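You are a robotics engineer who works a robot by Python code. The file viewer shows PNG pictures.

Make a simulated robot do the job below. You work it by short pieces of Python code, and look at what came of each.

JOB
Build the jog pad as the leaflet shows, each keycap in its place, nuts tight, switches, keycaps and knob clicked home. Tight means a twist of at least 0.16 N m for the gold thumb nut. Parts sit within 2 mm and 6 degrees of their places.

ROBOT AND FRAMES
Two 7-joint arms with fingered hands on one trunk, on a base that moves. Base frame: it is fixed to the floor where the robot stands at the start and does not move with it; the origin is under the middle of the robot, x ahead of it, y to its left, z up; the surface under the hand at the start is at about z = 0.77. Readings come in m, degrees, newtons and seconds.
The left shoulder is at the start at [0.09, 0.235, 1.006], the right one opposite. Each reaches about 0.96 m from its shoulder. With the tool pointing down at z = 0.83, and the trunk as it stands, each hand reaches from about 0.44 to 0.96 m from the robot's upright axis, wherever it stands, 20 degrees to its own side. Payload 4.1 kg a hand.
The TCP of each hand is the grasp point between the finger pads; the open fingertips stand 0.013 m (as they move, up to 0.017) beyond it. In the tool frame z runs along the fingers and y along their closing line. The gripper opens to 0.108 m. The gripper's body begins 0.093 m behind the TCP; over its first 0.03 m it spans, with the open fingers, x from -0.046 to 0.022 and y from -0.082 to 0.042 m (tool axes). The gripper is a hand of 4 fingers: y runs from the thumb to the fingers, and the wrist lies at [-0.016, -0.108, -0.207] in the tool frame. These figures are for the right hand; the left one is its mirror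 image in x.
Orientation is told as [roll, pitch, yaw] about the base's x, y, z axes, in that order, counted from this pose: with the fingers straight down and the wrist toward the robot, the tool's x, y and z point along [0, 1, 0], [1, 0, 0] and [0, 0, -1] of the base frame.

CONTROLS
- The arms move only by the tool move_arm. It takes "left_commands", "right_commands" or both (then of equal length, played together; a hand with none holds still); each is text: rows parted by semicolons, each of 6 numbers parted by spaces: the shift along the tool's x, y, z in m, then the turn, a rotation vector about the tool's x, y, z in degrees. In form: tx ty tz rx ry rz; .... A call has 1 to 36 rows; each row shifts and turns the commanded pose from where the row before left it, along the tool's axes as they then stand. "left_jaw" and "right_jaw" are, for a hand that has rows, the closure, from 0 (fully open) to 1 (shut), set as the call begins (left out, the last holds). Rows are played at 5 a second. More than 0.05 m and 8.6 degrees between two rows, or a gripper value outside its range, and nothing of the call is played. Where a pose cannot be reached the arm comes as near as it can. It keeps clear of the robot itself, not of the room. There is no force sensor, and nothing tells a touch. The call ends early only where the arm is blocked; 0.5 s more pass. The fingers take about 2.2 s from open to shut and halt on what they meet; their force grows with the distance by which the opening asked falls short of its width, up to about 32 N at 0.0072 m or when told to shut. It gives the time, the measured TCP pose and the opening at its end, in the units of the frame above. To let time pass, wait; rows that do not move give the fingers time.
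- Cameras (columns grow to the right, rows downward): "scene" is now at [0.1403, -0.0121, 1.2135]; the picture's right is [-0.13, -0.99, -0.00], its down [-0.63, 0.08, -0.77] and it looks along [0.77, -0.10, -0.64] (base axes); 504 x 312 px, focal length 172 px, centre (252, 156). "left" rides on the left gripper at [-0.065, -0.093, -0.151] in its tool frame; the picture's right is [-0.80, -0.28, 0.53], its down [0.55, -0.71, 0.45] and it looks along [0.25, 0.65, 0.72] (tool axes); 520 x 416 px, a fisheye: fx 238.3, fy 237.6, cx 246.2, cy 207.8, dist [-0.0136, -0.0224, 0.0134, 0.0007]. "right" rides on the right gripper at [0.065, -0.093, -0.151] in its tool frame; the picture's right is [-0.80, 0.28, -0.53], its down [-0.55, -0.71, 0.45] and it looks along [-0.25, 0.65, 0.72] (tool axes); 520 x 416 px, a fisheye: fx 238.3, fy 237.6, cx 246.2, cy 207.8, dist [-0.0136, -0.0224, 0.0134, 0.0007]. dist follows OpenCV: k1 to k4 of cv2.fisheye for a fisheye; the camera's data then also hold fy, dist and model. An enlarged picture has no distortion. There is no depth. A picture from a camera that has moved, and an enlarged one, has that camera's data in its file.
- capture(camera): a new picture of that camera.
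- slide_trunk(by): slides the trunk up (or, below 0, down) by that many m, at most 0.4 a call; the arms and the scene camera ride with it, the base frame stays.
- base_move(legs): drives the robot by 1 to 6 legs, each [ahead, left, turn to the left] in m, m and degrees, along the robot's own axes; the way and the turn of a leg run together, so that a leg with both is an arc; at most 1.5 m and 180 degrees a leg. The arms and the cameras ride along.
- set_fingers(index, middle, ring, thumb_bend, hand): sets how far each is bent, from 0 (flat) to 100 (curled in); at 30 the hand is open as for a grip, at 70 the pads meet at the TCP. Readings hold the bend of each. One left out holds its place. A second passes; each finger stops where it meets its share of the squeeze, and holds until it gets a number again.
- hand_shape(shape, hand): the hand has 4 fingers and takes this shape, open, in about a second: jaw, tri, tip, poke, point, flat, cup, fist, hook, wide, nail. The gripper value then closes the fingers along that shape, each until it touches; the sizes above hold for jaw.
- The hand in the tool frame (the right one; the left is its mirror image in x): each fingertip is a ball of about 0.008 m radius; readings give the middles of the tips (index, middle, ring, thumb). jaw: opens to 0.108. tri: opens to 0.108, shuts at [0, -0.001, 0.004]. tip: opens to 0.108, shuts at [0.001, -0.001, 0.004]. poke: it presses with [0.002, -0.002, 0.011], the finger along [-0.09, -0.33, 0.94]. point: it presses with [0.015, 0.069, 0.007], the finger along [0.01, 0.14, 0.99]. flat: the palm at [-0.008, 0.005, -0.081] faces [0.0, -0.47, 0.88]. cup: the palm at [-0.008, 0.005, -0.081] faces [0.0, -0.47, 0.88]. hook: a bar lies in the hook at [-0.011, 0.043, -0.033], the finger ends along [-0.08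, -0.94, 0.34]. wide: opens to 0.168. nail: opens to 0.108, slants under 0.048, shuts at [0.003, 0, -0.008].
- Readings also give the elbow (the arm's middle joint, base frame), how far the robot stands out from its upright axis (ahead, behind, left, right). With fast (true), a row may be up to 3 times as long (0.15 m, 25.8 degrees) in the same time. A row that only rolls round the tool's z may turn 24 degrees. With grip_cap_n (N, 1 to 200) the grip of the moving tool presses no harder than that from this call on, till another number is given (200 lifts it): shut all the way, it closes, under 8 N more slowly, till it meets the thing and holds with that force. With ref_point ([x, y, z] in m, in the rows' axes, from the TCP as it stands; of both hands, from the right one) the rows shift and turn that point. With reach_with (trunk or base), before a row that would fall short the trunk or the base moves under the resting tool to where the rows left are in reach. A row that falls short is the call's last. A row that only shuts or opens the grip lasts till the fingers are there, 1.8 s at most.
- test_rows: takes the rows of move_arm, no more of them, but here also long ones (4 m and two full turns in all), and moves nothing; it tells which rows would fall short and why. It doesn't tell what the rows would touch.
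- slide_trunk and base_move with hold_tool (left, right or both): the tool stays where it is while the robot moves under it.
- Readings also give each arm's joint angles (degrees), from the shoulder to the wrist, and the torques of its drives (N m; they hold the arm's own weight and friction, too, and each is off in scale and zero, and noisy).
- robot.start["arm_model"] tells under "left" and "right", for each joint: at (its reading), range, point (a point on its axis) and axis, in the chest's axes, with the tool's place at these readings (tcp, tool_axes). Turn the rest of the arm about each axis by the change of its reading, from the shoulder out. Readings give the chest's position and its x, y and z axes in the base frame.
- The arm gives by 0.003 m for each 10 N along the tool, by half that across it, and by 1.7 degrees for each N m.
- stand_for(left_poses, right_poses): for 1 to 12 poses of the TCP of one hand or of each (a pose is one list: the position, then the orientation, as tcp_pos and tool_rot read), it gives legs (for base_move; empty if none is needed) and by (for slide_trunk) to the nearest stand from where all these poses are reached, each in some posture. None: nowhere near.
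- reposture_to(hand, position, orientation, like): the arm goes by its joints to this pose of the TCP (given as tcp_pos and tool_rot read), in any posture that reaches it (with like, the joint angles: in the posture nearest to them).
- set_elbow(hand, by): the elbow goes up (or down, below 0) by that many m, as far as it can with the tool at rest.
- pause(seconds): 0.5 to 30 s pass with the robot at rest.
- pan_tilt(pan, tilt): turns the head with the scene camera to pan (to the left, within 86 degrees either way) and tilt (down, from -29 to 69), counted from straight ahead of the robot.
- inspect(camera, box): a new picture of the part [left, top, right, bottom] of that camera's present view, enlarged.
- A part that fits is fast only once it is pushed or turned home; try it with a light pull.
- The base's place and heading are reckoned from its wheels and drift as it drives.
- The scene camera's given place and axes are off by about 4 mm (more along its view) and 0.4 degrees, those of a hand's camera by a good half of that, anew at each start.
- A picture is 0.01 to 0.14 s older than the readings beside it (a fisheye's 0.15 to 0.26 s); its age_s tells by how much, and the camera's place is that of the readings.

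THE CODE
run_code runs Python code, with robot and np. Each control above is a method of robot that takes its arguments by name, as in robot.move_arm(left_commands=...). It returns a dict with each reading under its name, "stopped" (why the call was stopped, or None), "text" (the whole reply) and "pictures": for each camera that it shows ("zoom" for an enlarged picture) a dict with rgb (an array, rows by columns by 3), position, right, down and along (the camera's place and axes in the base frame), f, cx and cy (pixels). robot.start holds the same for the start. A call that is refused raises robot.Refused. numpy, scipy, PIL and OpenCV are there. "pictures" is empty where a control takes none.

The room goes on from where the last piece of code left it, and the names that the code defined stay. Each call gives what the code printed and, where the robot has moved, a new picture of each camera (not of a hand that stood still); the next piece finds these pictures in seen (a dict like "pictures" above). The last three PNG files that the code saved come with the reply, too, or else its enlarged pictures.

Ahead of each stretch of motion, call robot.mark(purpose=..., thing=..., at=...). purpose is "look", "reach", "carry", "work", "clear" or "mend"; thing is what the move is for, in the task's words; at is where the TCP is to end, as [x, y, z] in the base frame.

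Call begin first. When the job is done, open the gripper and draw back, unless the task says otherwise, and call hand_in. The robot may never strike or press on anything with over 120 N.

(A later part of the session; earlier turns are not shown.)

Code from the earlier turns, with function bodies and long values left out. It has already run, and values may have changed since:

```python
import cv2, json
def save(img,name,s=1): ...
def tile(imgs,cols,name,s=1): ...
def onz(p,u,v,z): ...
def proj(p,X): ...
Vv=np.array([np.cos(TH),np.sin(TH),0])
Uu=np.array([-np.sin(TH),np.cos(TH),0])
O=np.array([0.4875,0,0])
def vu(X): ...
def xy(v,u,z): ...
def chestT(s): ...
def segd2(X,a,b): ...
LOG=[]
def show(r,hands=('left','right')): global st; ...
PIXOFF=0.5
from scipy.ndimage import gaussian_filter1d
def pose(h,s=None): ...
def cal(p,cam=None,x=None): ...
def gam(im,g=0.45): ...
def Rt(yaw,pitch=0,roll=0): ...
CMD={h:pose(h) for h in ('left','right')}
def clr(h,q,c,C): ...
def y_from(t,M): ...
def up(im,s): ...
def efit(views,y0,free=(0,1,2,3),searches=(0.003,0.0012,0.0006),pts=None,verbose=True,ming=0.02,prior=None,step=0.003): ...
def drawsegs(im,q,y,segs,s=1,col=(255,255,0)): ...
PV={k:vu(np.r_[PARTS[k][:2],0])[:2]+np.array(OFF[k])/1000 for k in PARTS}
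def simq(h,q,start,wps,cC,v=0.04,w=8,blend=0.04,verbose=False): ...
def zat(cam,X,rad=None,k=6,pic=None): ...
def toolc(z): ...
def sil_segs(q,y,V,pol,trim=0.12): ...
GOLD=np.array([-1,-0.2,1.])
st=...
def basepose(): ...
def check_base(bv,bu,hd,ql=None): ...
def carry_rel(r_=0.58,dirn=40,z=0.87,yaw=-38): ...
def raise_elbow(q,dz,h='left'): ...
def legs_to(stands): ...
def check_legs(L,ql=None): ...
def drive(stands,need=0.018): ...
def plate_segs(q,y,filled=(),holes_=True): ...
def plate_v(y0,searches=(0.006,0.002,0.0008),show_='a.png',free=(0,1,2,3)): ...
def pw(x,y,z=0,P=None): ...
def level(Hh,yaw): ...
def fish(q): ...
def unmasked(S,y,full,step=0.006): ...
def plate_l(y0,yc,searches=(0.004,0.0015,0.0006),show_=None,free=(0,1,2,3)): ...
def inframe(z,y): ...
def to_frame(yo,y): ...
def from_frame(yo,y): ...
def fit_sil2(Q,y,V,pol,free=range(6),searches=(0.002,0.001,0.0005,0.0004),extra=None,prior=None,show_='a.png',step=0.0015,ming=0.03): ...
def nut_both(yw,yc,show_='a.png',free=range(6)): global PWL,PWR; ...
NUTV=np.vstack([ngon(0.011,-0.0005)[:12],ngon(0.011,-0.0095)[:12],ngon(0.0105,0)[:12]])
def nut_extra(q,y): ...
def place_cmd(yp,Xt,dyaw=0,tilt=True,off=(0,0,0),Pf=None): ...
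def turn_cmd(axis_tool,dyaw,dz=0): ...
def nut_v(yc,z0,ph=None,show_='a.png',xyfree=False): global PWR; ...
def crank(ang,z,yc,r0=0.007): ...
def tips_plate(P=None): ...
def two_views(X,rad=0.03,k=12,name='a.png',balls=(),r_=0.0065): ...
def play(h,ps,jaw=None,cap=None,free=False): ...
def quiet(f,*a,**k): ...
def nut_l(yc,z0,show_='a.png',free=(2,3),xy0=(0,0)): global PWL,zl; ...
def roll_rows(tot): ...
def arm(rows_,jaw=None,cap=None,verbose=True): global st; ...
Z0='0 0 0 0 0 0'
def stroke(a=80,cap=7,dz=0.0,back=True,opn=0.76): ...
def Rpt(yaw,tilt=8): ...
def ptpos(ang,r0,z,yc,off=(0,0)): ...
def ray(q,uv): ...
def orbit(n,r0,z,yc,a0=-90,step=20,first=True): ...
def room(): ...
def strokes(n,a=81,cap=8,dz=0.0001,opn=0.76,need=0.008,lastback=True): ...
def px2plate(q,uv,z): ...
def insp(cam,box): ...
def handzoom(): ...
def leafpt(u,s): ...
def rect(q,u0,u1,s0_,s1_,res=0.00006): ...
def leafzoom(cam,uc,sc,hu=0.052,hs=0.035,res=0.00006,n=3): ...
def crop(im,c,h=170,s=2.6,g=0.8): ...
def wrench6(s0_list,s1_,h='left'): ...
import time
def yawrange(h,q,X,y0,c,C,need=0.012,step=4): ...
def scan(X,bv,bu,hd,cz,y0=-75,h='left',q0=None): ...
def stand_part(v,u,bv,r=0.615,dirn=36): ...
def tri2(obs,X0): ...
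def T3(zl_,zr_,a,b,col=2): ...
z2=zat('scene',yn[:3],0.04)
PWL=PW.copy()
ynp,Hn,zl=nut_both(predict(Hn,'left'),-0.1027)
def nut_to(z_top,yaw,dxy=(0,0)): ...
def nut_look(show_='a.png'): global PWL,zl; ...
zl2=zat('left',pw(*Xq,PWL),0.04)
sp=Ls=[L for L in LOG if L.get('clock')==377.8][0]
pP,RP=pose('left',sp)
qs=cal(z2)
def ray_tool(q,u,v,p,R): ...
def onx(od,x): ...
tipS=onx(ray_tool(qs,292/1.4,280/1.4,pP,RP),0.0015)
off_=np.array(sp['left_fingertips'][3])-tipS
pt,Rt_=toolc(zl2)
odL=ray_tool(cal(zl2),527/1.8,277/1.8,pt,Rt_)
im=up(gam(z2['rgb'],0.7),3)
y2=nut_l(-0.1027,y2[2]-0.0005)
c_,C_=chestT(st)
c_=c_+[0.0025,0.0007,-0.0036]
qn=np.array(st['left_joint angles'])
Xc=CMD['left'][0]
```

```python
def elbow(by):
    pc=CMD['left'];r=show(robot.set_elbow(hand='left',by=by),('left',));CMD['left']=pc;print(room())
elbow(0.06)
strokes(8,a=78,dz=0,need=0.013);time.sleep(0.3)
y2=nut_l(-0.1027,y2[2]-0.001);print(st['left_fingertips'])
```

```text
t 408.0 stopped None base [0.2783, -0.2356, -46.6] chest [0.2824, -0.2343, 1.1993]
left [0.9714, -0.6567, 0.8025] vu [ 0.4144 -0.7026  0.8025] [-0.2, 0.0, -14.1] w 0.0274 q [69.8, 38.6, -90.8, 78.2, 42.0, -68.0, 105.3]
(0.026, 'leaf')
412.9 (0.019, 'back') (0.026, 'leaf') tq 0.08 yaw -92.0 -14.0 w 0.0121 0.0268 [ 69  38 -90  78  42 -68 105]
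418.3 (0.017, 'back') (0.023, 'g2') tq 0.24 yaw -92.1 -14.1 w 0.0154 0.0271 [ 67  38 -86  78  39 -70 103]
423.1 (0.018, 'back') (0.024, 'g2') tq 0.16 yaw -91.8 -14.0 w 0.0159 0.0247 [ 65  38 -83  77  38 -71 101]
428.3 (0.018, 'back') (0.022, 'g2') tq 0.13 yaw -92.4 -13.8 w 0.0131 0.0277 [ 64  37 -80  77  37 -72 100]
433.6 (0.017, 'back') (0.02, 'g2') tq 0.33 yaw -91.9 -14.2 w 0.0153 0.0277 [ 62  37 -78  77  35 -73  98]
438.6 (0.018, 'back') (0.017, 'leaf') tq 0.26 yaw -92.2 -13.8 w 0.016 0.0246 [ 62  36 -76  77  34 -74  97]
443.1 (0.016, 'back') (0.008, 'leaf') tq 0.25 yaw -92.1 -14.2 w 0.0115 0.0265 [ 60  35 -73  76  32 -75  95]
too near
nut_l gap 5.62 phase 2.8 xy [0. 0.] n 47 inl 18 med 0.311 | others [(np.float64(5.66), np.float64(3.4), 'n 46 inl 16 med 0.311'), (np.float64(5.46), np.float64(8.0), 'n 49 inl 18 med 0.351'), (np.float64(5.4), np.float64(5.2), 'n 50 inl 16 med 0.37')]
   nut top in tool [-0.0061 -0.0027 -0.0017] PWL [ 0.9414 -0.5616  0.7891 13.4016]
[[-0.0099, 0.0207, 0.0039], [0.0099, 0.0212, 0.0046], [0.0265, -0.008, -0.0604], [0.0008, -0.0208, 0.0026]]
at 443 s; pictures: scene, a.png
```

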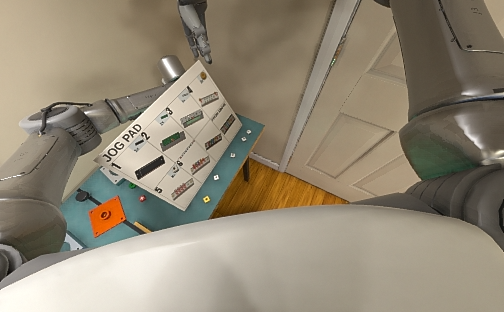

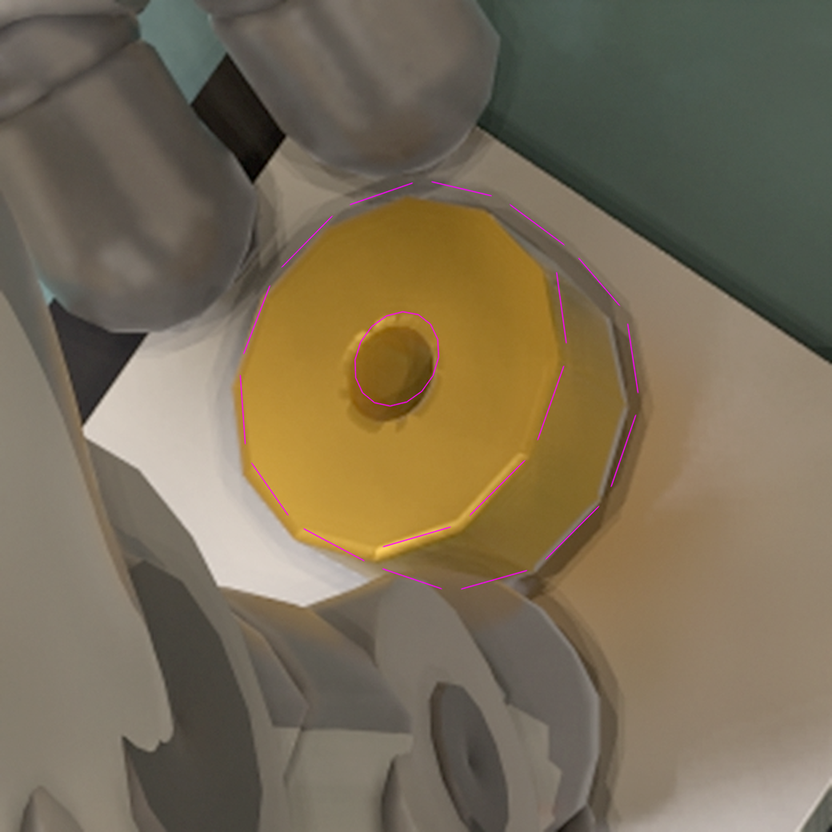

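```python
def nut_here(z0,show_=None):
    """the nut's top in the tool frame, its gap to the plate, its phase on the plate"""
    global PWL,zl
    time.sleep(0.35)
    PWL,_=quiet(plate_l,PWL,-0.1027,(0.008,0.003,0.001,0.0006));PWL,_=quiet(plate_l,PWL,-0.1027)
    y,t=quiet(nut_l,-0.1027,z0,show_,(2,3),XY0);pt,Rt_=toolc(zl);return y,Rt_.T@(from_frame(y,PWL)[:3]-pt),t.split('|')[0]
XY0=(0,0)
y2,o,t=nut_here(0.0156);print(o,t)
y3=nut_l(-0.1027,0.0156,free=(0,1,2,3))
y3=nut_l(-0.1027,0.0156,free=(0,1,3),show_='b.png')
```

```text
[-0.0061 -0.0026 -0.0015] nut_l gap 5.35 phase 6.1 xy [0. 0.] n 48 inl 22 med 0.269 
nut_l gap 1.64 phase 5.7 xy [2.7  1.23] n 70 inl 57 med 0.106 | others [(np.float64(0.79), np.float64(6.9), 'n 73 inl 49 med 0.092'), (np.float64(0.8), np.float64(6.9), 'n 73 inl 48 med 0.092'), (np.float64(0.79), np.float64(7.0), 'n 73 inl 48 med 0.093')]
   nut top in tool [-0.0037 -0.0008  0.0022] PWL [ 0.9414 -0.5616  0.7891 13.419 ]
nut_l gap 5.60 phase 5.7 xy [-0.28  0.92] n 62 inl 48 med 0.075 | others [(np.float64(5.6), np.float64(15.9), 'n 64 inl 51 med 0.133'), (np.float64(5.6), np.float64(13.7), 'n 66 inl 45 med 0.119'), (np.float64(5.6), np.float64(18.2), 'n 69 inl 47 med 0.154')]
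   nut top in tool [-0.0054 -0.0033 -0.0017] PWL [ 0.9414 -0.5616  0.7891 13.4197]
at 443 s; pictures: a.png, b.png
```

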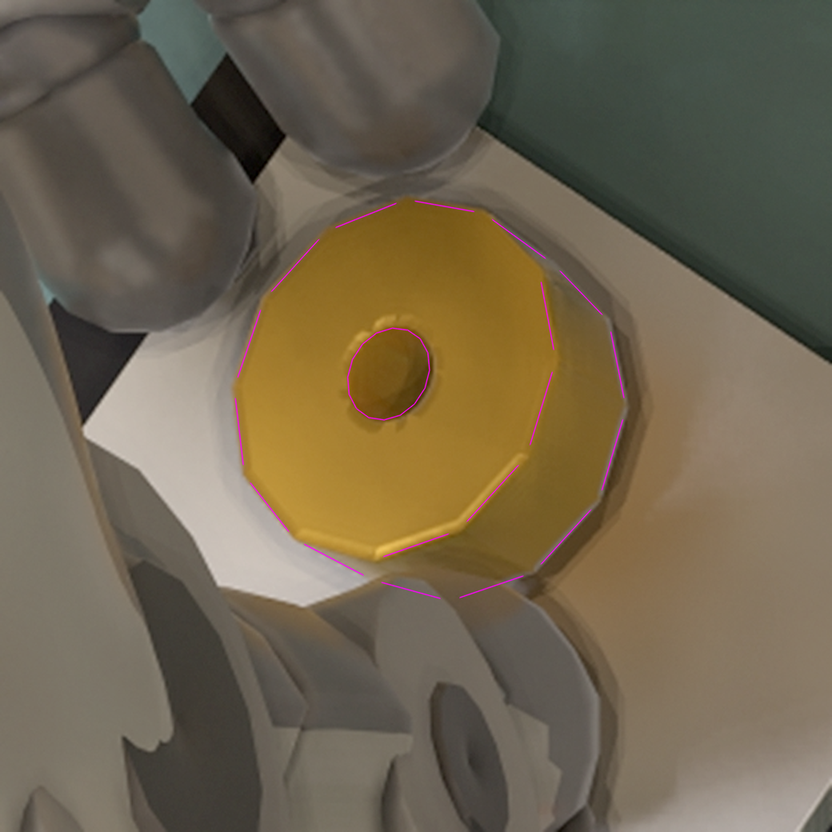

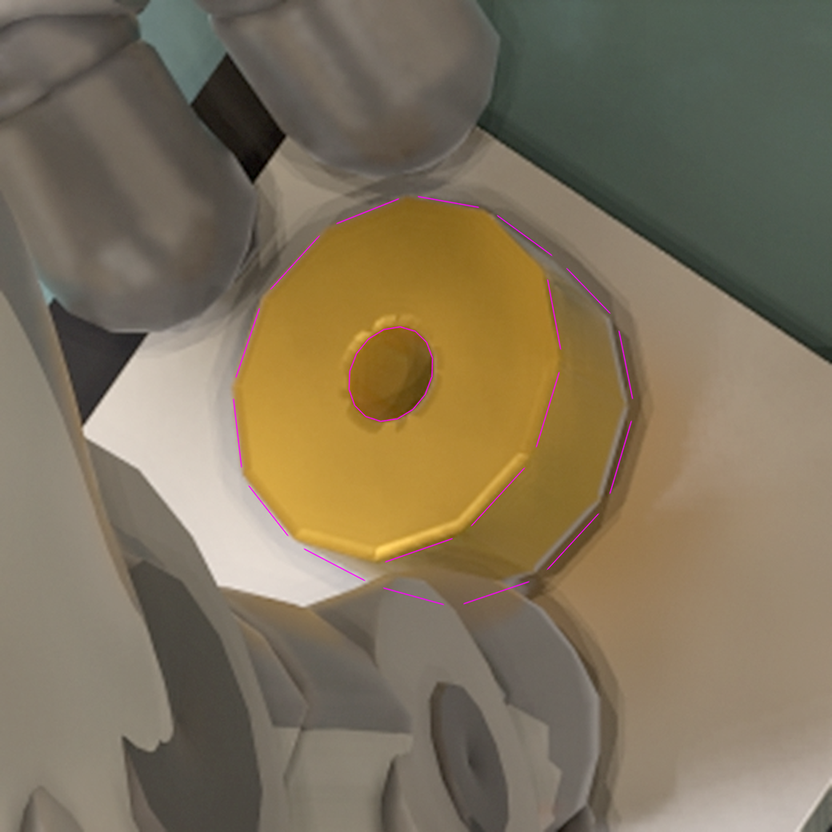

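```python
XY0=(0,0.0008)
def roll_n(tot,n): 
    e=np.ones(n);e[0]=0.7;e[-1]=0.6;return '; '.join('0 0 0 0 0 %.3f'%(tot*x/e.sum()) for x in e)
def recentre(o,zwant=-0.0003,tol=0.0012):
    d=np.array([o[0],o[1],o[2]-zwant])
    if np.hypot(d[0],d[1])>tol or abs(d[2])>0.002: arm('%.5f %.5f %.5f 0 0 0'%tuple(d),verbose=False);print('   recentred',np.round(d*1000,1))
def strokes2(n,a=78,cap=8,need=0.015,stop=0.0):
    global y2,o
    for i in range(n):
        recentre(o)
        arm(Z0+'; '+roll_n(a,6),1.0,cap,verbose=False);m1=room();s1=st
        arm(Z0+'; '+roll_n(-a,6),0.75,verbose=False);m2=room()
        y2,o,t=nut_here(y2[2]-0.00015,'a.png')
        print(st['clock'],m1,m2,s1['left_bend'],'q3',st['left_joint angles'][2],t[6:28],'in tool',np.round(o*1000,1),'plate',np.round(PWL[:4],4))
        if min(m1[0],m2[0])<need: print('too near');return
        if y2[2]-0.01<stop: return
y2,o,t=nut_here(0.0156);print(t)
elbow(0.055)
strokes2(6)
```

```text
nut_l gap 5.25 phase 8.2 xy [0.  0.8] n 66 inl 56 med 0.091 
t 444.2 stopped None base [0.2783, -0.2356, -46.6] chest [0.2833, -0.2356, 1.2011]
left [0.9716, -0.6568, 0.8025] vu [ 0.4146 -0.7027  0.8025] [-0.1, -0.2, -14.2] w 0.0265 q [70.0, 38.4, -91.5, 77.9, 42.1, -67.6, 105.6]
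(0.027, 'back')
   recentred [-5.4 -3.  -1.1]
450.3 (0.023, 'back') (0.023, 'leaf') [66.0, 66.0, 100.0, 64.0] q3 -93.0 gap 5.25 phase 15.2 xy in tool [-0.4 -1.   0.8] plate [ 0.9452 -0.5608  0.7876 11.9629]
456.1 (0.024, 'back') (0.022, 'leaf') [66.0, 65.0, 100.0, 65.0] q3 -94.4 gap 5.53 phase 18.4 xy in tool [-0.4 -0.3  1.5] plate [ 0.9447 -0.5609  0.7867 11.9407]
462.0 (0.022, 'back') (0.023, 'leaf') [65.0, 66.0, 100.0, 64.0] q3 -93.4 gap 5.27 phase 5.4 xy  in tool [ 0.4 -0.5  1.8] plate [ 0.9452 -0.5614  0.7867 12.3392]
   recentred [ 0.4 -0.5  2.1]
467.8 (0.023, 'back') (0.022, 'g2') [66.0, 66.0, 100.0, 65.0] q3 -92.6 gap 4.60 phase 14.6 xy in tool [-0.2  0.2 -1.5] plate [ 0.9428 -0.5609  0.7889 13.4865]
473.7 (0.025, 'back') (0.023, 'leaf') [66.0, 65.0, 100.0, 65.0] q3 -94.2 gap 4.59 phase 15.3 xy in tool [-1.4 -0.1 -0.7] plate [ 0.945  -0.5607  0.7891 12.0118]
   recentred [-1.4 -0.1 -0.4]
479.6 (0.023, 'back') (0.022, 'g2') [66.0, 66.0, 100.0, 65.0] q3 -93.4 gap 4.68 phase 24.0 xy in tool [ 0.2 -0.1 -0.3] plate [ 0.9434 -0.5611  0.787  12.5491]
at 480 s; pictures: scene, left, a.png
```

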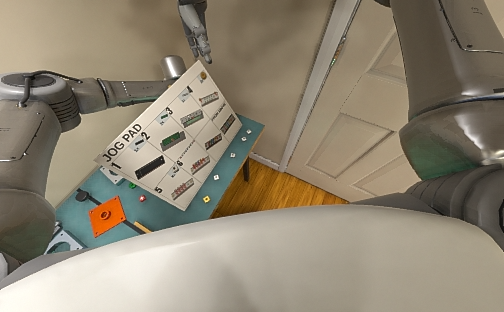

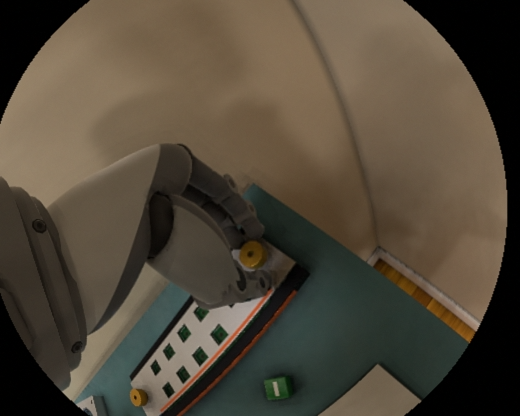

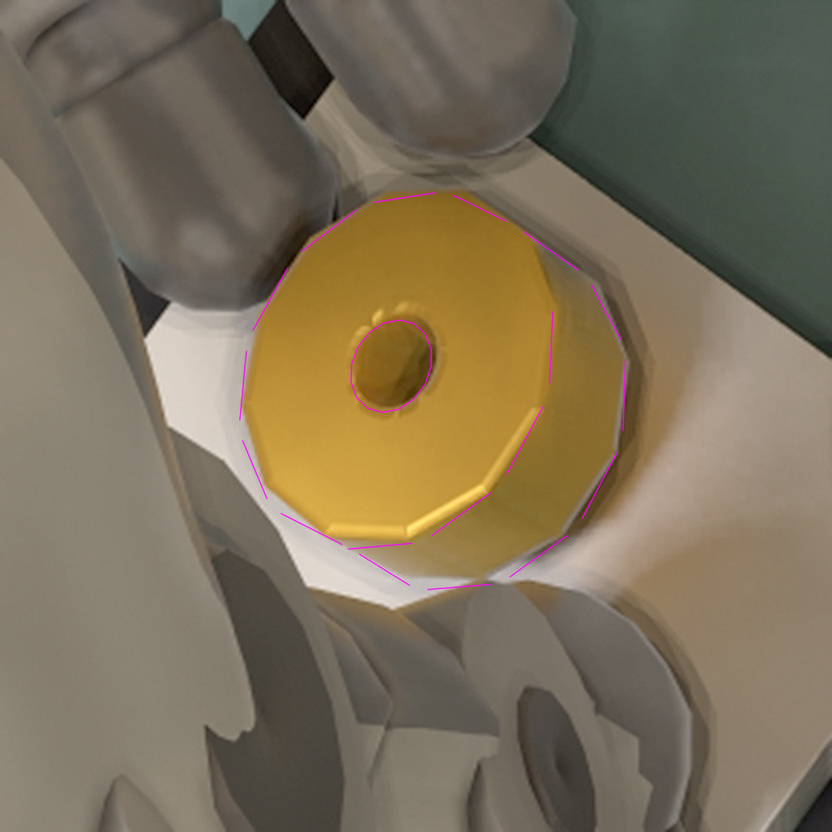

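```python
def nut_phase(q,y):
    """phase of the 12-gon by a scan over the outline's edge strength (q in the plate frame)"""
    g=cv2.GaussianBlur(np.log(q['rgb'].astype(np.float32)+10),(0,0),0.8)@(np.array([1,0.2,-1.])/1.43).astype(np.float32);best=[]
    c=(q['position']-y[:3]);a0=np.degrees(np.arctan2(c[1],c[0]))
    A=np.arange(0,360,2.);rr=np.arange(0.0092,0.0128,0.00003);out=[]
    for a in A:
        d=abs((a-a0+180)%360-180)
        if 70<d<105: continue
        z=-0.0005 if d>=105 else -0.0095
        P_=y[:3]+np.stack([rr*np.cos(np.radians(a)),rr*np.sin(np.radians(a)),np.full(len(rr),z)],1);uv=(proj(q,P_)-PIXOFF).astype(np.float32)
        pr=cv2.remap(g,uv[None,:,0],uv[None,:,1],cv2.INTER_CUBIC)[0];dd=-gaussian_filter1d(pr,3,order=1,mode='nearest');i=int(np.argmax(dd))
        if 3<i<len(rr)-4 and dd[i]>0.008: out.append((a,rr[i],d>=105))
    o_=np.array(out);a=np.radians(o_[:,0]);far=o_[:,2]
    for ph in np.arange(0,30,0.5):
        sh=np.cos(np.radians(15))/np.cos(np.radians((o_[:,0]-ph)%30-15));B=np.c_[far,1-far,np.cos(a)*far,np.sin(a)*far,np.cos(a)*(1-far),np.sin(a)*(1-far)];r_=o_[:,1]-0.011*sh;wt=np.ones(len(a))
        for _ in range(4): x=np.linalg.lstsq(B*wt[:,None],r_*wt,rcond=None)[0];e=r_-B@x;wt=1/np.sqrt(1+(e/0.00008)**2)
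        best.append((np.log1p((e/0.00008)**2).mean(),ph))
    best.sort();return best[0][1],round(best[0][0],2),round(best[-1][0],2)
def nut_here(z0,show_=None,yc=-0.1027):
    global PWL,zl
    time.sleep(0.35);P=PWL.copy();P[4:]=0
    P,_=quiet(plate_l,P,yc,(0.006,0.002,0.001));PWL,_=quiet(plate_l,P,yc,(0.001,0.0008,0.0005),None,range(6))
    y,t=quiet(nut_l0,yc,z0,show_);pt,Rt_=toolc(zl);ph=nut_phase(inframe(zl,PWL),y)
    return y,Rt_.T@(from_frame(y,PWL)[:3]-pt),'nut_l gap %.2f phase %s'%((y[2]-0.01)*1000,ph)
def nut_l0(yc,z0,show_):
    global zl
    zl=zat('left',pw(0,yc,z0-0.004,PWL),0.022);q=inframe(zl,PWL);y=np.array([XY0[0],yc+XY0[1],z0,0,0,0.])
    for sr in (0.0015,0.0008,0.0005):
        S=sil_segs(q,y,NUTV,GOLD)+nut_extra(q,y);y=efit([(q,S)],y,free=(2,),searches=(sr,),step=0.0012,ming=0.02);y[3]=nut_phase(q,y)[0]
    if show_: im=up(gam(q['rgb'],0.7),2);drawsegs(im,q,y,sil_segs(q,y,NUTV,GOLD)+nut_extra(q,y),2,(255,0,255));save(im,show_,0.8)
    return y
for i in range(2): y2,o,t=nut_here(0.0146,'a.png');print(t,o,PWL)
```

```text
nut_l gap 4.99 phase (np.float64(17.0), np.float64(0.68), np.float64(1.63)) [0.0007 0.0001 0.0002] [ 0.9437 -0.5606  0.7864 12.647  -0.237   0.175 ]
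nut_l gap 4.99 phase (np.float64(17.0), np.float64(0.68), np.float64(1.62)) [0.0007 0.0001 0.0002] [ 0.9437 -0.5606  0.7864 12.6465 -0.2367  0.1726]
at 480 s; pictures: a.png
```

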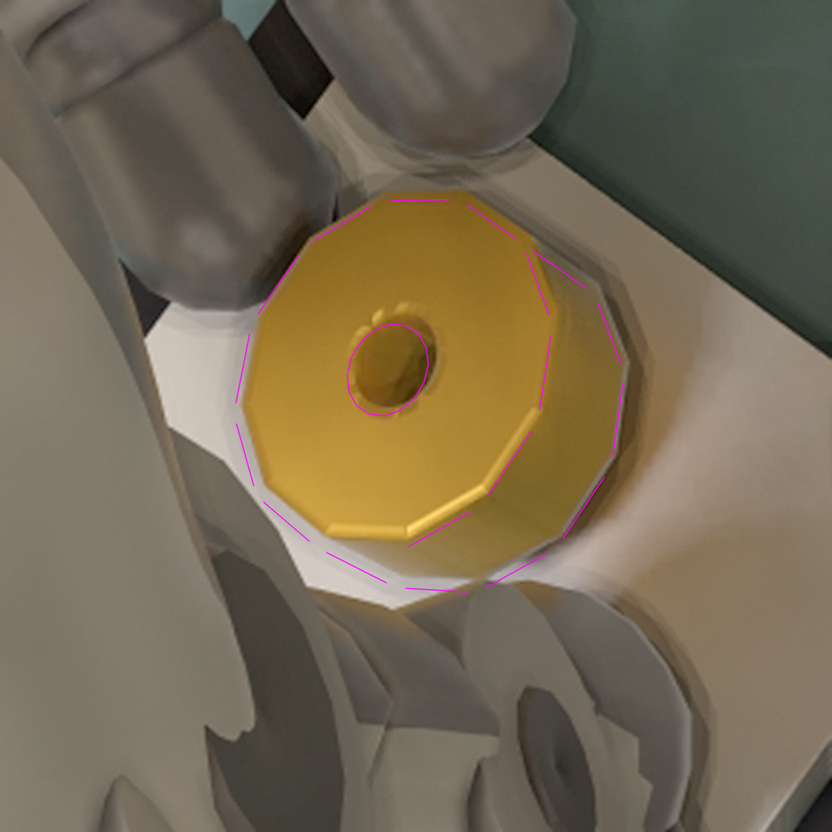

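```python
XY0=(0,0.0004)
def phase_hand():
    time.sleep(0.3);p,R=pose('left');z=zat('left',p-[0,0,0.004],0.022);pt,Rt_=toolc(z);P=y_from(pt,Rt_@np.array([[0,1,0],[1,0,0],[0,0,-1.]]));q=inframe(z,P)
    y=np.array([0,0,0.0003,0,0,0.])
    for sr in (0.003,0.0015,0.0008):
        S=sil_segs(q,y,NUTV,GOLD)+nut_extra(q,y);y,_=quiet(efit,[(q,S)],y,free=(0,1),searches=(sr,),step=0.0012,ming=0.02)
    return nut_phase(q,y),z
HZ=[]
def strokes3(n,a=75,cap=8):
    global y2,o
    for i in range(n):
        recentre(o,tol=0.0015)
        arm(Z0,1.0,cap,verbose=False);p0,za=phase_hand()
        arm(roll_n(a,6),verbose=False);m1=room();s1=st;p1,zb=phase_hand();HZ.extend([za,zb]);lag=(p1[0]-p0[0]+7)%30-7
        arm(Z0+'; '+roll_n(-a,6),0.75,verbose=False);m2=room()
        y2,o,t=nut_here(y2[2]-0.00015)
        print(st['clock'],m1,m2,s1['left_bend'],'hand phase',p0,p1,'lag',lag,t[6:],'in tool',np.round(o*1000,1))
        if abs(lag)>6.5: print('no longer follows?');return
strokes3(4)
tile([up(gam(z['rgb'],0.6),1) for z in HZ],4,'a.png',0.9)
```

```text
485.9 (0.03, 'back') (0.022, 'leaf') [67.0, 64.0, 100.0, 64.0] hand phase (np.float64(15.5), np.float64(1.58), np.float64(2.25)) (np.float64(22.5), np.float64(1.66), np.float64(2.32)) lag 7.0 gap 4.72 phase (np.float64(9.0), np.float64(0.38), np.float64(1.69)) in tool [0.6 1.5 1. ]
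no longer follows?
at 486 s; pictures: scene, a.png
```

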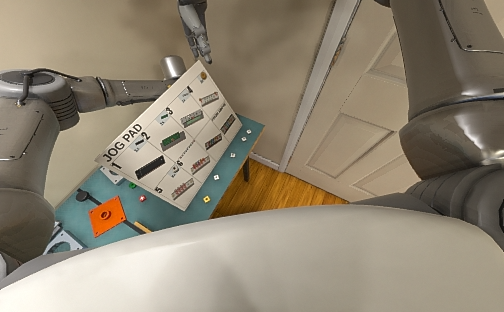

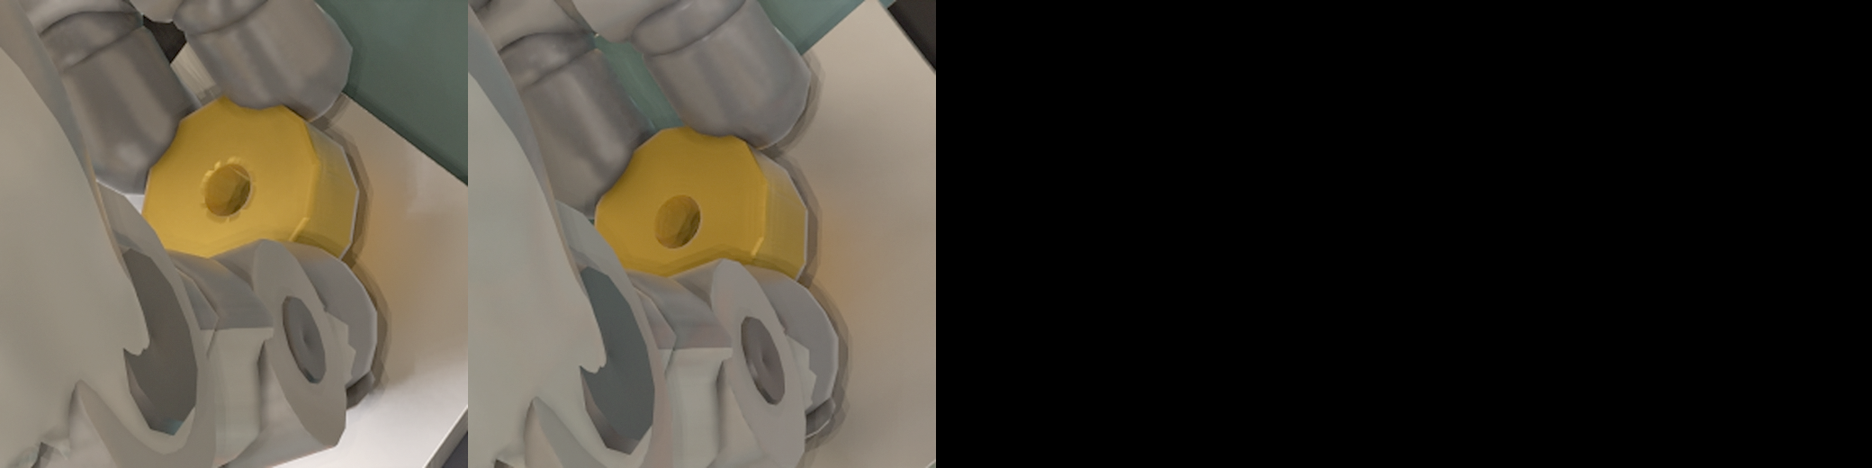

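```python
PH=[9.0]
def strokes4(n,a=79,cap=8):
    global y2,o
    for i in range(n):
        recentre(o,tol=0.0016)
        arm(Z0+'; '+roll_n(a,6),1.0,cap,verbose=False);m1=room();s1=st
        arm(Z0+'; '+roll_n(-a,6),0.75,verbose=False);m2=room()
        y2,o,t=nut_here(y2[2]-0.00015,'a.png');ph=nut_phase(inframe(zl,PWL),y2)[0];d=(ph-PH[-1]+15)%30-15;PH.append(ph)
        print(st['clock'],m1,m2,s1['left_bend'],'dphase',d,t[6:15],'in tool',np.round(o*1000,1),'twist',wrench6([st],s1)[0][5])
        if abs(d)<4: print('stands?');return
strokes4(6)
```

```text
491.9 (0.021, 'back') (0.022, 'leaf') [65.0, 64.0, 100.0, 67.0] dphase -6.0 gap 4.69  in tool [0.3 1.7 0.4] twist -0.11
   recentred [0.3 1.7 0.7]
498.3 (0.019, 'back') (0.025, 'g2') [66.0, 65.0, 100.0, 64.0] dphase 14.5 gap 4.35  in tool [0.6 1.7 0.6] twist -0.17
   recentred [0.6 1.7 0.9]
504.9 (0.016, 'back') (0.025, 'g2') [66.0, 65.0, 100.0, 64.0] dphase 13.5 gap 4.42  in tool [-0.6  0.2 -0.4] twist -0.07
511.3 (0.015, 'back') (0.026, 'g2') [66.0, 66.0, 100.0, 64.0] dphase -2.0 gap 4.29  in tool [-0.6  0.4 -1. ] twist -0.15
stands?
at 511 s; pictures: scene, left, a.png
```

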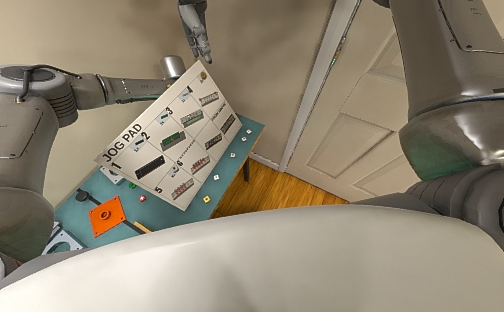

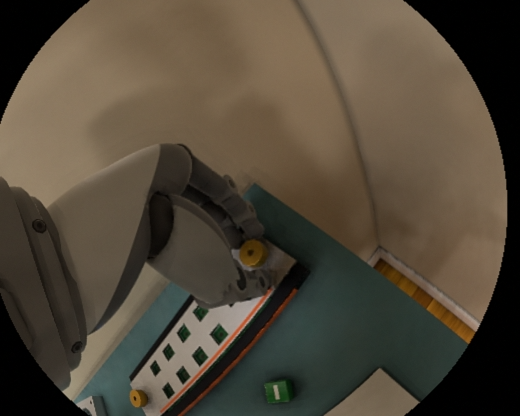

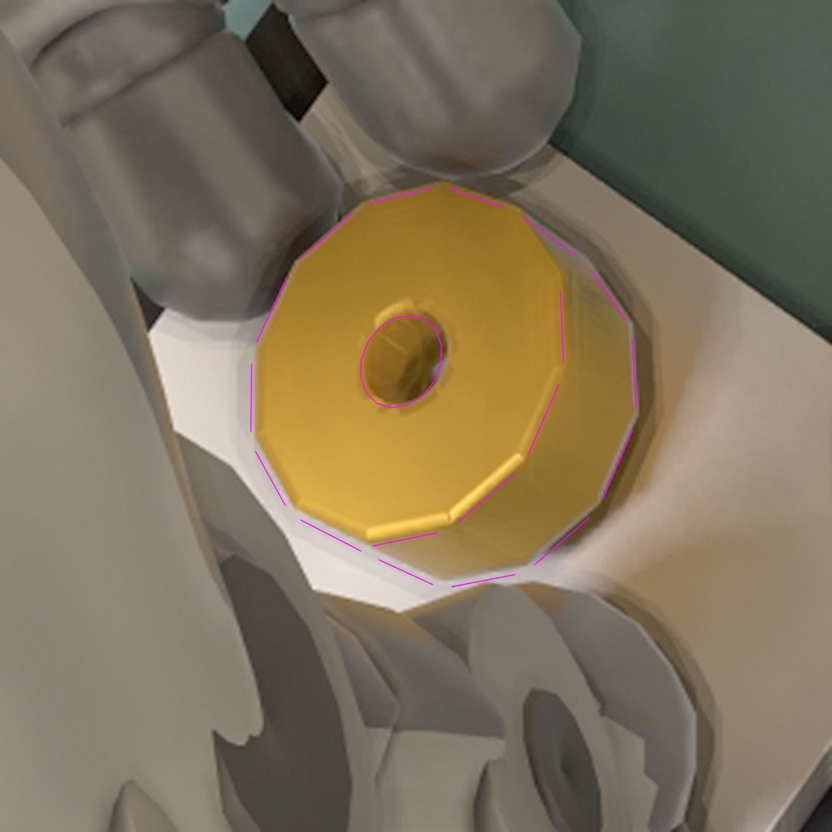

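```python
strokes4(5,cap=11)
```

```text
517.5 (0.016, 'back') (0.026, 'g2') [66.0, 65.0, 100.0, 64.0] dphase -10.0 gap 4.17  in tool [-1.3 -0.2 -0.8] twist -0.05
523.4 (0.018, 'back') (0.026, 'g2') [64.0, 68.0, 100.0, 64.0] dphase -10.0 gap 4.35  in tool [-2.3 -2.3 -0.4] twist -0.1
   recentred [-2.3 -2.3 -0.1]
530.1 (0.021, 'back') (-0.043, 'leaf') [63.0, 68.0, 100.0, 65.0] dphase -4.5 gap 4.17  in tool [-2.6 -4.3 -1.5] twist -0.16
   recentred [-2.6 -4.3 -1.2]
536.0 (0.029, 'back') (-0.043, 'leaf') [67.0, 64.0, 100.0, 66.0] dphase -11.5 gap 4.17  in tool [-0.4  0.9  0.8] twist 0.17
541.4 (0.027, 'back') (-0.041, 'leaf') [63.0, 68.0, 100.0, 66.0] dphase -0.5 gap 4.28  in tool [-4.6 -4.6  0.7] twist 0.05
stands?
at 541 s; pictures: scene, left, a.png
```

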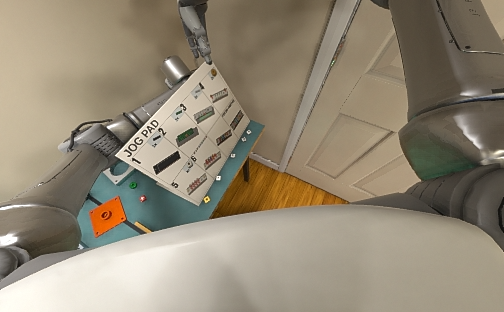

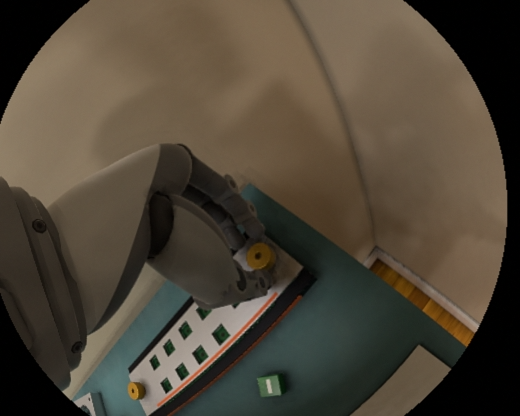

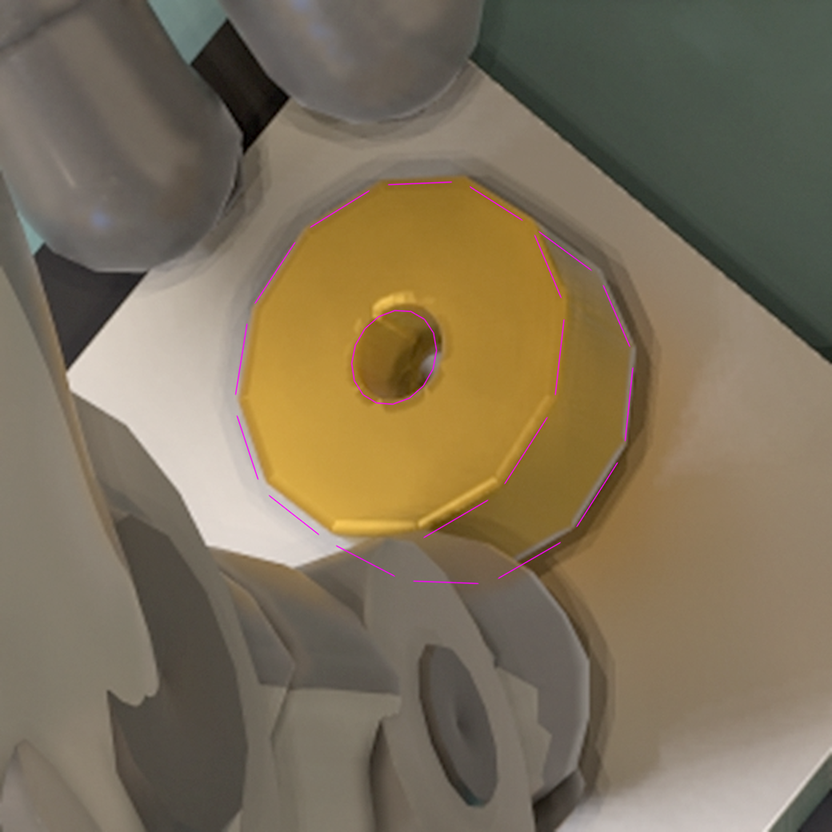

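```python
for L in LOG[-12:]: print(L['clock'],L['stopped'],L['left_tcp_pos'],L['left_tool_rot'],L['left_joint angles'],L['left_joint torques'],np.round(vu(L['left_elbow']),3))
ps_=robot.capture(camera='scene')['pictures']['scene'];pr=robot.capture(camera='right')['pictures']['right']
z1=insp('scene',[60,40,280,240])
tile([up(z1['rgb'],2),up(pr['rgb'],2)],2,'a.png',0.9)
```

```text
514.3 None [0.9711, -0.6626, 0.8007] [0.1, 0.0, -93.0] [76.3, 43.7, -97.2, 68.1, 108.8, -25.4, -17.5] [27.9, 6.05, 7.68, -0.24, -0.41, 0.84, 0.26] [ 0.348 -0.312  1.171]
517.5 None [0.9718, -0.6611, 0.8003] [-0.5, -0.3, -13.8] [73.6, 38.0, -97.7, 77.6, 45.1, -64.6, 109.0] [27.91, 6.9, 7.1, -0.15, -1.08, -0.02, 0.24] [ 0.334 -0.333  1.142]
520.2 None [0.9711, -0.6618, 0.8003] [0.1, -0.5, -93.1] [76.6, 43.7, -97.8, 68.3, 109.8, -24.8, -18.0] [28.81, 6.12, 7.75, 0.11, -0.11, 1.02, 0.25] [ 0.344 -0.312  1.176]
523.4 None [0.9705, -0.6619, 0.8017] [-0.3, -0.4, -13.9] [73.8, 38.1, -97.7, 77.8, 45.1, -64.8, 109.0] [28.15, 6.23, 6.69, -0.17, -1.19, -0.06, 0.17] [ 0.33  -0.336  1.142]
523.8 None [0.9679, -0.6641, 0.7996] [0.0, -0.5, -14.1] [73.9, 37.8, -97.7, 77.8, 45.2, -65.1, 108.9] [28.02, 6.21, 6.92, 0.46, -1.12, -0.08, 0.2] [ 0.328 -0.335  1.142]
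526.5 None [0.9688, -0.6649, 0.8006] [0.0, -0.1, -93.0] [77.8, 43.6, -99.7, 68.8, 110.5, -23.9, -17.1] [27.72, 6.77, 6.37, -0.2, -0.3, 0.41, 0.12] [ 0.347 -0.318  1.178]
530.1 None [0.9664, -0.6631, 0.7985] [-0.4, -0.1, -13.9] [50.3, 26.2, -51.5, 71.8, 18.0, -80.9, 81.5] [26.76, 4.51, 5.68, 5.74, -1.42, 0.47, 0.2] [ 0.278 -0.313  1.001]
530.7 None [0.9608, -0.6643, 0.8018] [-0.2, -0.1, -14.0] [50.4, 25.8, -51.6, 72.2, 17.7, -81.7, 81.7] [25.67, 4.36, 5.61, 5.53, -1.44, 0.29, 0.17] [ 0.275 -0.314  0.996]
533.2 None [0.9615, -0.6646, 0.7994] [0.1, 0.2, -92.8] [57.2, 40.3, -59.7, 70.4, 77.2, -46.3, -12.1] [30.63, 8.1, 9.02, 3.27, -1.34, 2.16, -0.03] [ 0.337 -0.275  1.072]
536.0 None [0.9623, -0.6645, 0.8017] [-0.3, 0.0, -14.2] [51.5, 27.1, -54.3, 72.5, 20.0, -81.0, 83.3] [26.59, 4.8, 5.91, 5.58, -1.29, 0.46, 0.15] [ 0.282 -0.314  1.008]
538.7 None [0.9631, -0.6642, 0.8006] [0.2, -0.3, -93.3] [57.9, 40.7, -61.2, 70.2, 78.4, -45.0, -12.6] [29.52, 5.88, 9.32, 5.3, -0.35, 1.37, 0.27] [ 0.339 -0.279  1.076]
541.4 None [0.9624, -0.6653, 0.8021] [-0.3, 0.1, -14.0] [52.2, 28.0, -56.4, 72.7, 21.3, -80.2, 85.0] [26.21, 5.01, 5.97, 5.36, -1.33, 0.44, 0.13] [ 0.285 -0.315  1.016]
at 541 s; pictures: a.png
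```

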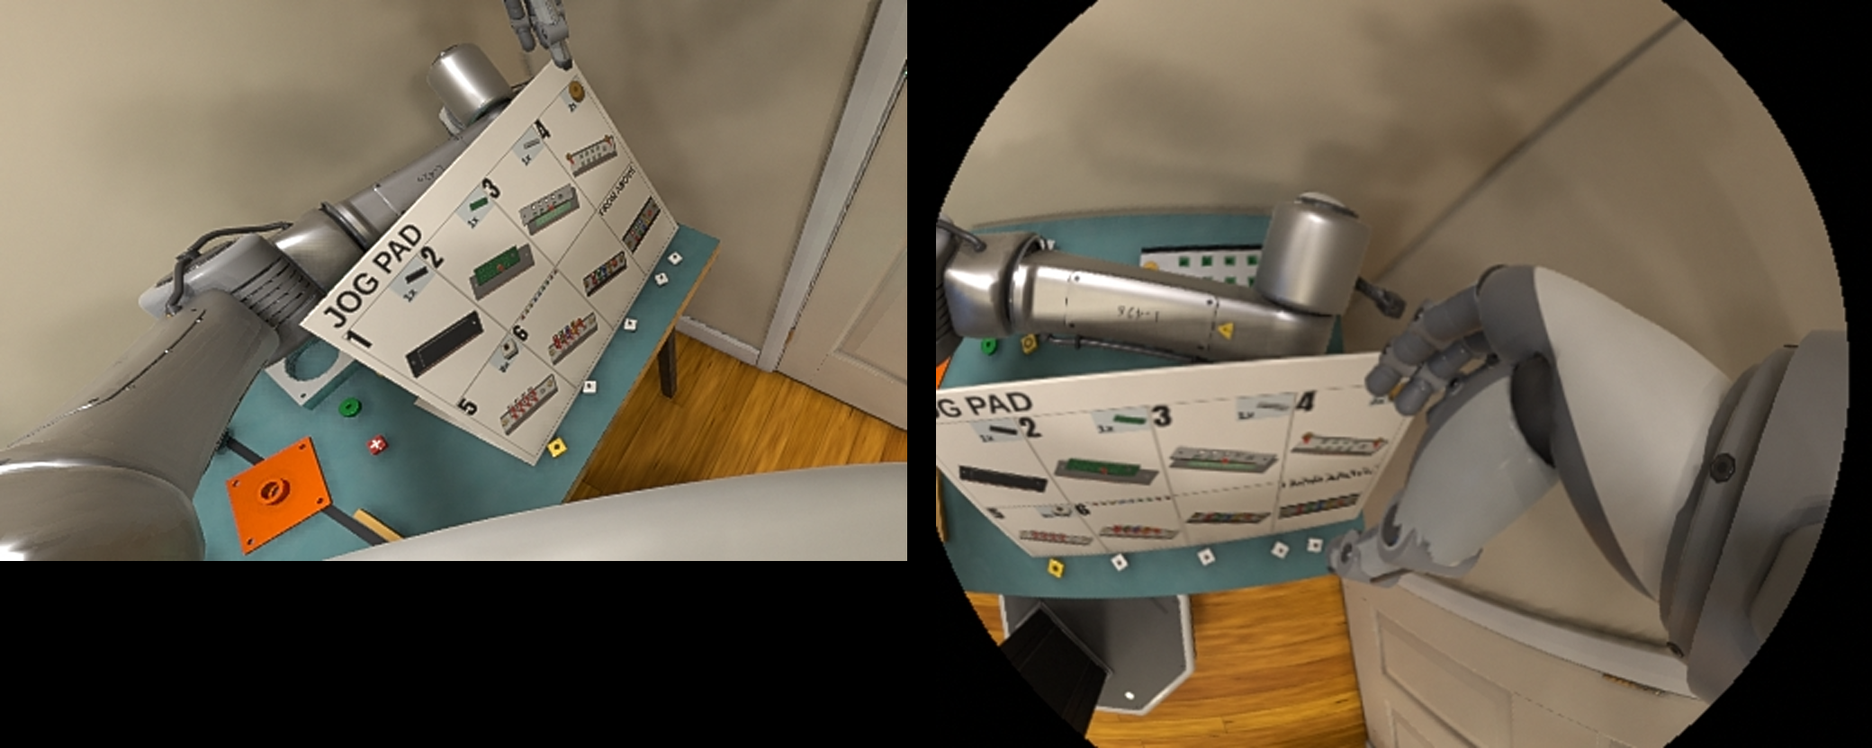

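```python
qs=cal(z1,'scene');qr=cal(pr,'right')
for nm,uv,z in [('BL',(535,465),0.772),('BR',(678,223),0.772),('TL',(300,322),1.036),('TR',(563,55),1.036)]: print(nm,np.round(vu(onz(qs,uv[0]/1.8,uv[1]/1.8,z)),3))
for nm,uv,z in [('BL',(1032,555),0.772),('BR',(1362,517),0.772),('T1',(940,391),1.036),('T2',(1380,353),1.036)]: print(nm,np.round(vu(onz(qr,(uv[0]-936)/1.8,uv[1]/1.8,z)),3))
for nm,uv in [('ydot',(1055,568)),('s5',(1120,563)),('s6',(1206,557)),('s7',(1280,549)),('s8',(1314,545))]: print(nm,np.round(vu(onz(qr,(uv[0]-936)/1.8,uv[1]/1.8,0.78)),3),PV[nm])
ims=[]
for u in (-0.39,-0.55,-0.70):
    z=zat('right',xy(0.06,u,0.775),0.075);ims.append(up(gam(z['rgb'],0.7),2))
for u in (-0.39,-0.55,-0.70):
    z=zat('scene',xy(0.06,u,0.775),0.075);ims.append(up(gam(z['rgb'],0.7),2))
tile(ims,3,'a.png',0.62)
```

```text
BL [ 0.055 -0.331  0.772]
BR [ 0.081 -0.759  0.772]
TL [ 0.206 -0.324  1.036]
TR [ 0.216 -0.727  1.036]
BL [ 0.055 -0.33   0.772]
BR [ 0.073 -0.761  0.772]
T1 [ 0.207 -0.384  1.036]
T2 [ 0.222 -0.688  1.036]
ydot [ 0.041 -0.364  0.78 ] [ 0.0391 -0.3631]
s5 [ 0.048 -0.453  0.78 ] [ 0.0545 -0.4475]
s6 [ 0.049 -0.559  0.78 ] [ 0.048 -0.558]
s7 [ 0.049 -0.649  0.78 ] [ 0.047 -0.648]
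s8 [ 0.048 -0.691  0.78 ] [ 0.047 -0.69 ]
at 541 s; pictures: a.png
```

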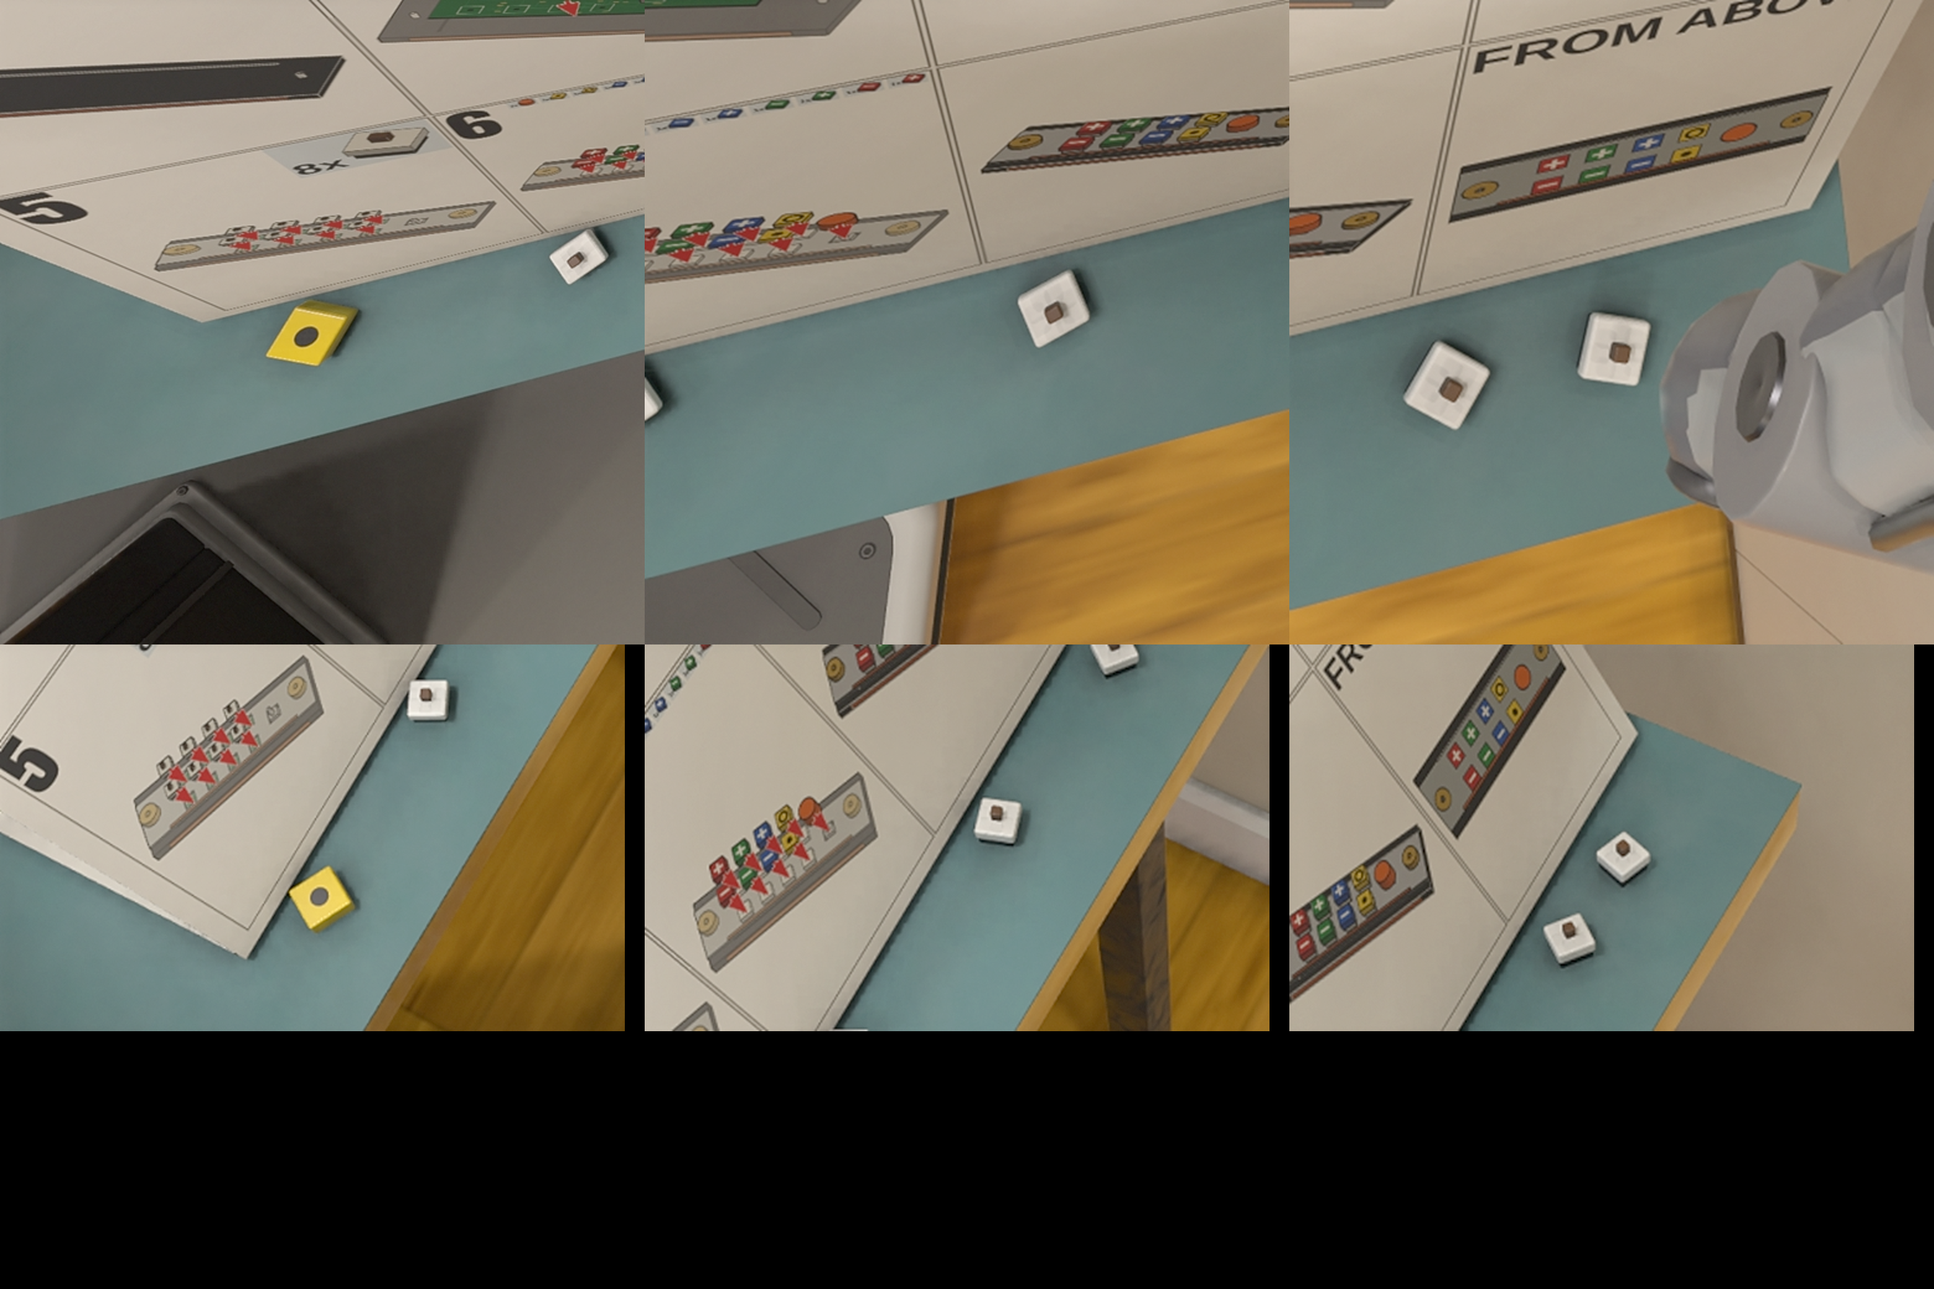

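```python
LEAF=np.array([-0.027,-0.044,2.9])
def envd(Sp,table=True):
    X=Sp[:,:3]-O;v=X@Vv;u=X@Uu;z=X[:,2];vz=np.stack([v,z],1)
    a=np.radians(LEAF[2]);dv=v-0.093-LEAF[0];du=u+0.4985-LEAF[1];vl=0.093+dv*np.cos(a)+du*np.sin(a);ul=-0.4985-dv*np.sin(a)+du*np.cos(a);vzl=np.stack([vl,z],1)
    def ext(d,u0,u1,u=u): return np.hypot(d,np.maximum(0,np.maximum(u0-u,u-u1)))
    g=segd2(vzl,(0.268,0.77),(0.205,0.983));ins=(z<0.983)&(vl<0.268-0.296*(z-0.77))&(vl>0.09+0.53*(z-0.77));g=np.where(ins,0,g)
    D=dict(leaf=ext(segd2(vzl,(0.093,0.77),(0.236,1.036)),-0.708,-0.289,ul)-0.002,g1=ext(g,-0.38,-0.374,ul),g2=ext(g,-0.626,-0.62,ul),back=0.507-v,right=u+0.92,chart=ext(segd2(vz,(0.42,0.77),(0.49,1.09)),-0.11,0.38))
    if table:D['table']=np.hypot(np.maximum(0,z-0.81),np.maximum(0,-v))
    k=min(D,key=lambda k:(D[k]-Sp[:,3]).min());return round(float((D[k]-Sp[:,3]).min()),3),k
print(room())
robot.mark(purpose='mend',thing='leaflet',at=[float(x) for x in CMD['left'][0]])
elbow(0.075)
y2,o,t=nut_here(0.0142);print(t,o)
z1=insp('scene',[60,40,280,240]);save(up(z1['rgb'],2),'a.png',0.9)
```

```text
(0.009, 'leaf')
t 542.5 stopped None base [0.2783, -0.2356, -46.6] chest [0.2818, -0.2343, 1.2011]
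left [0.9622, -0.665, 0.8011] vu [ 0.4044 -0.7099  0.8011] [-0.1, 0.1, -14.0] w 0.0276 q [64.1, 35.5, -80.4, 76.1, 36.6, -73.1, 99.8]
(0.035, 'leaf')
nut_l gap 4.20 phase (np.float64(21.5), np.float64(0.48), np.float64(1.65)) [-0.0042 -0.0048  0.0003]
at 543 s; pictures: scene, a.png
```

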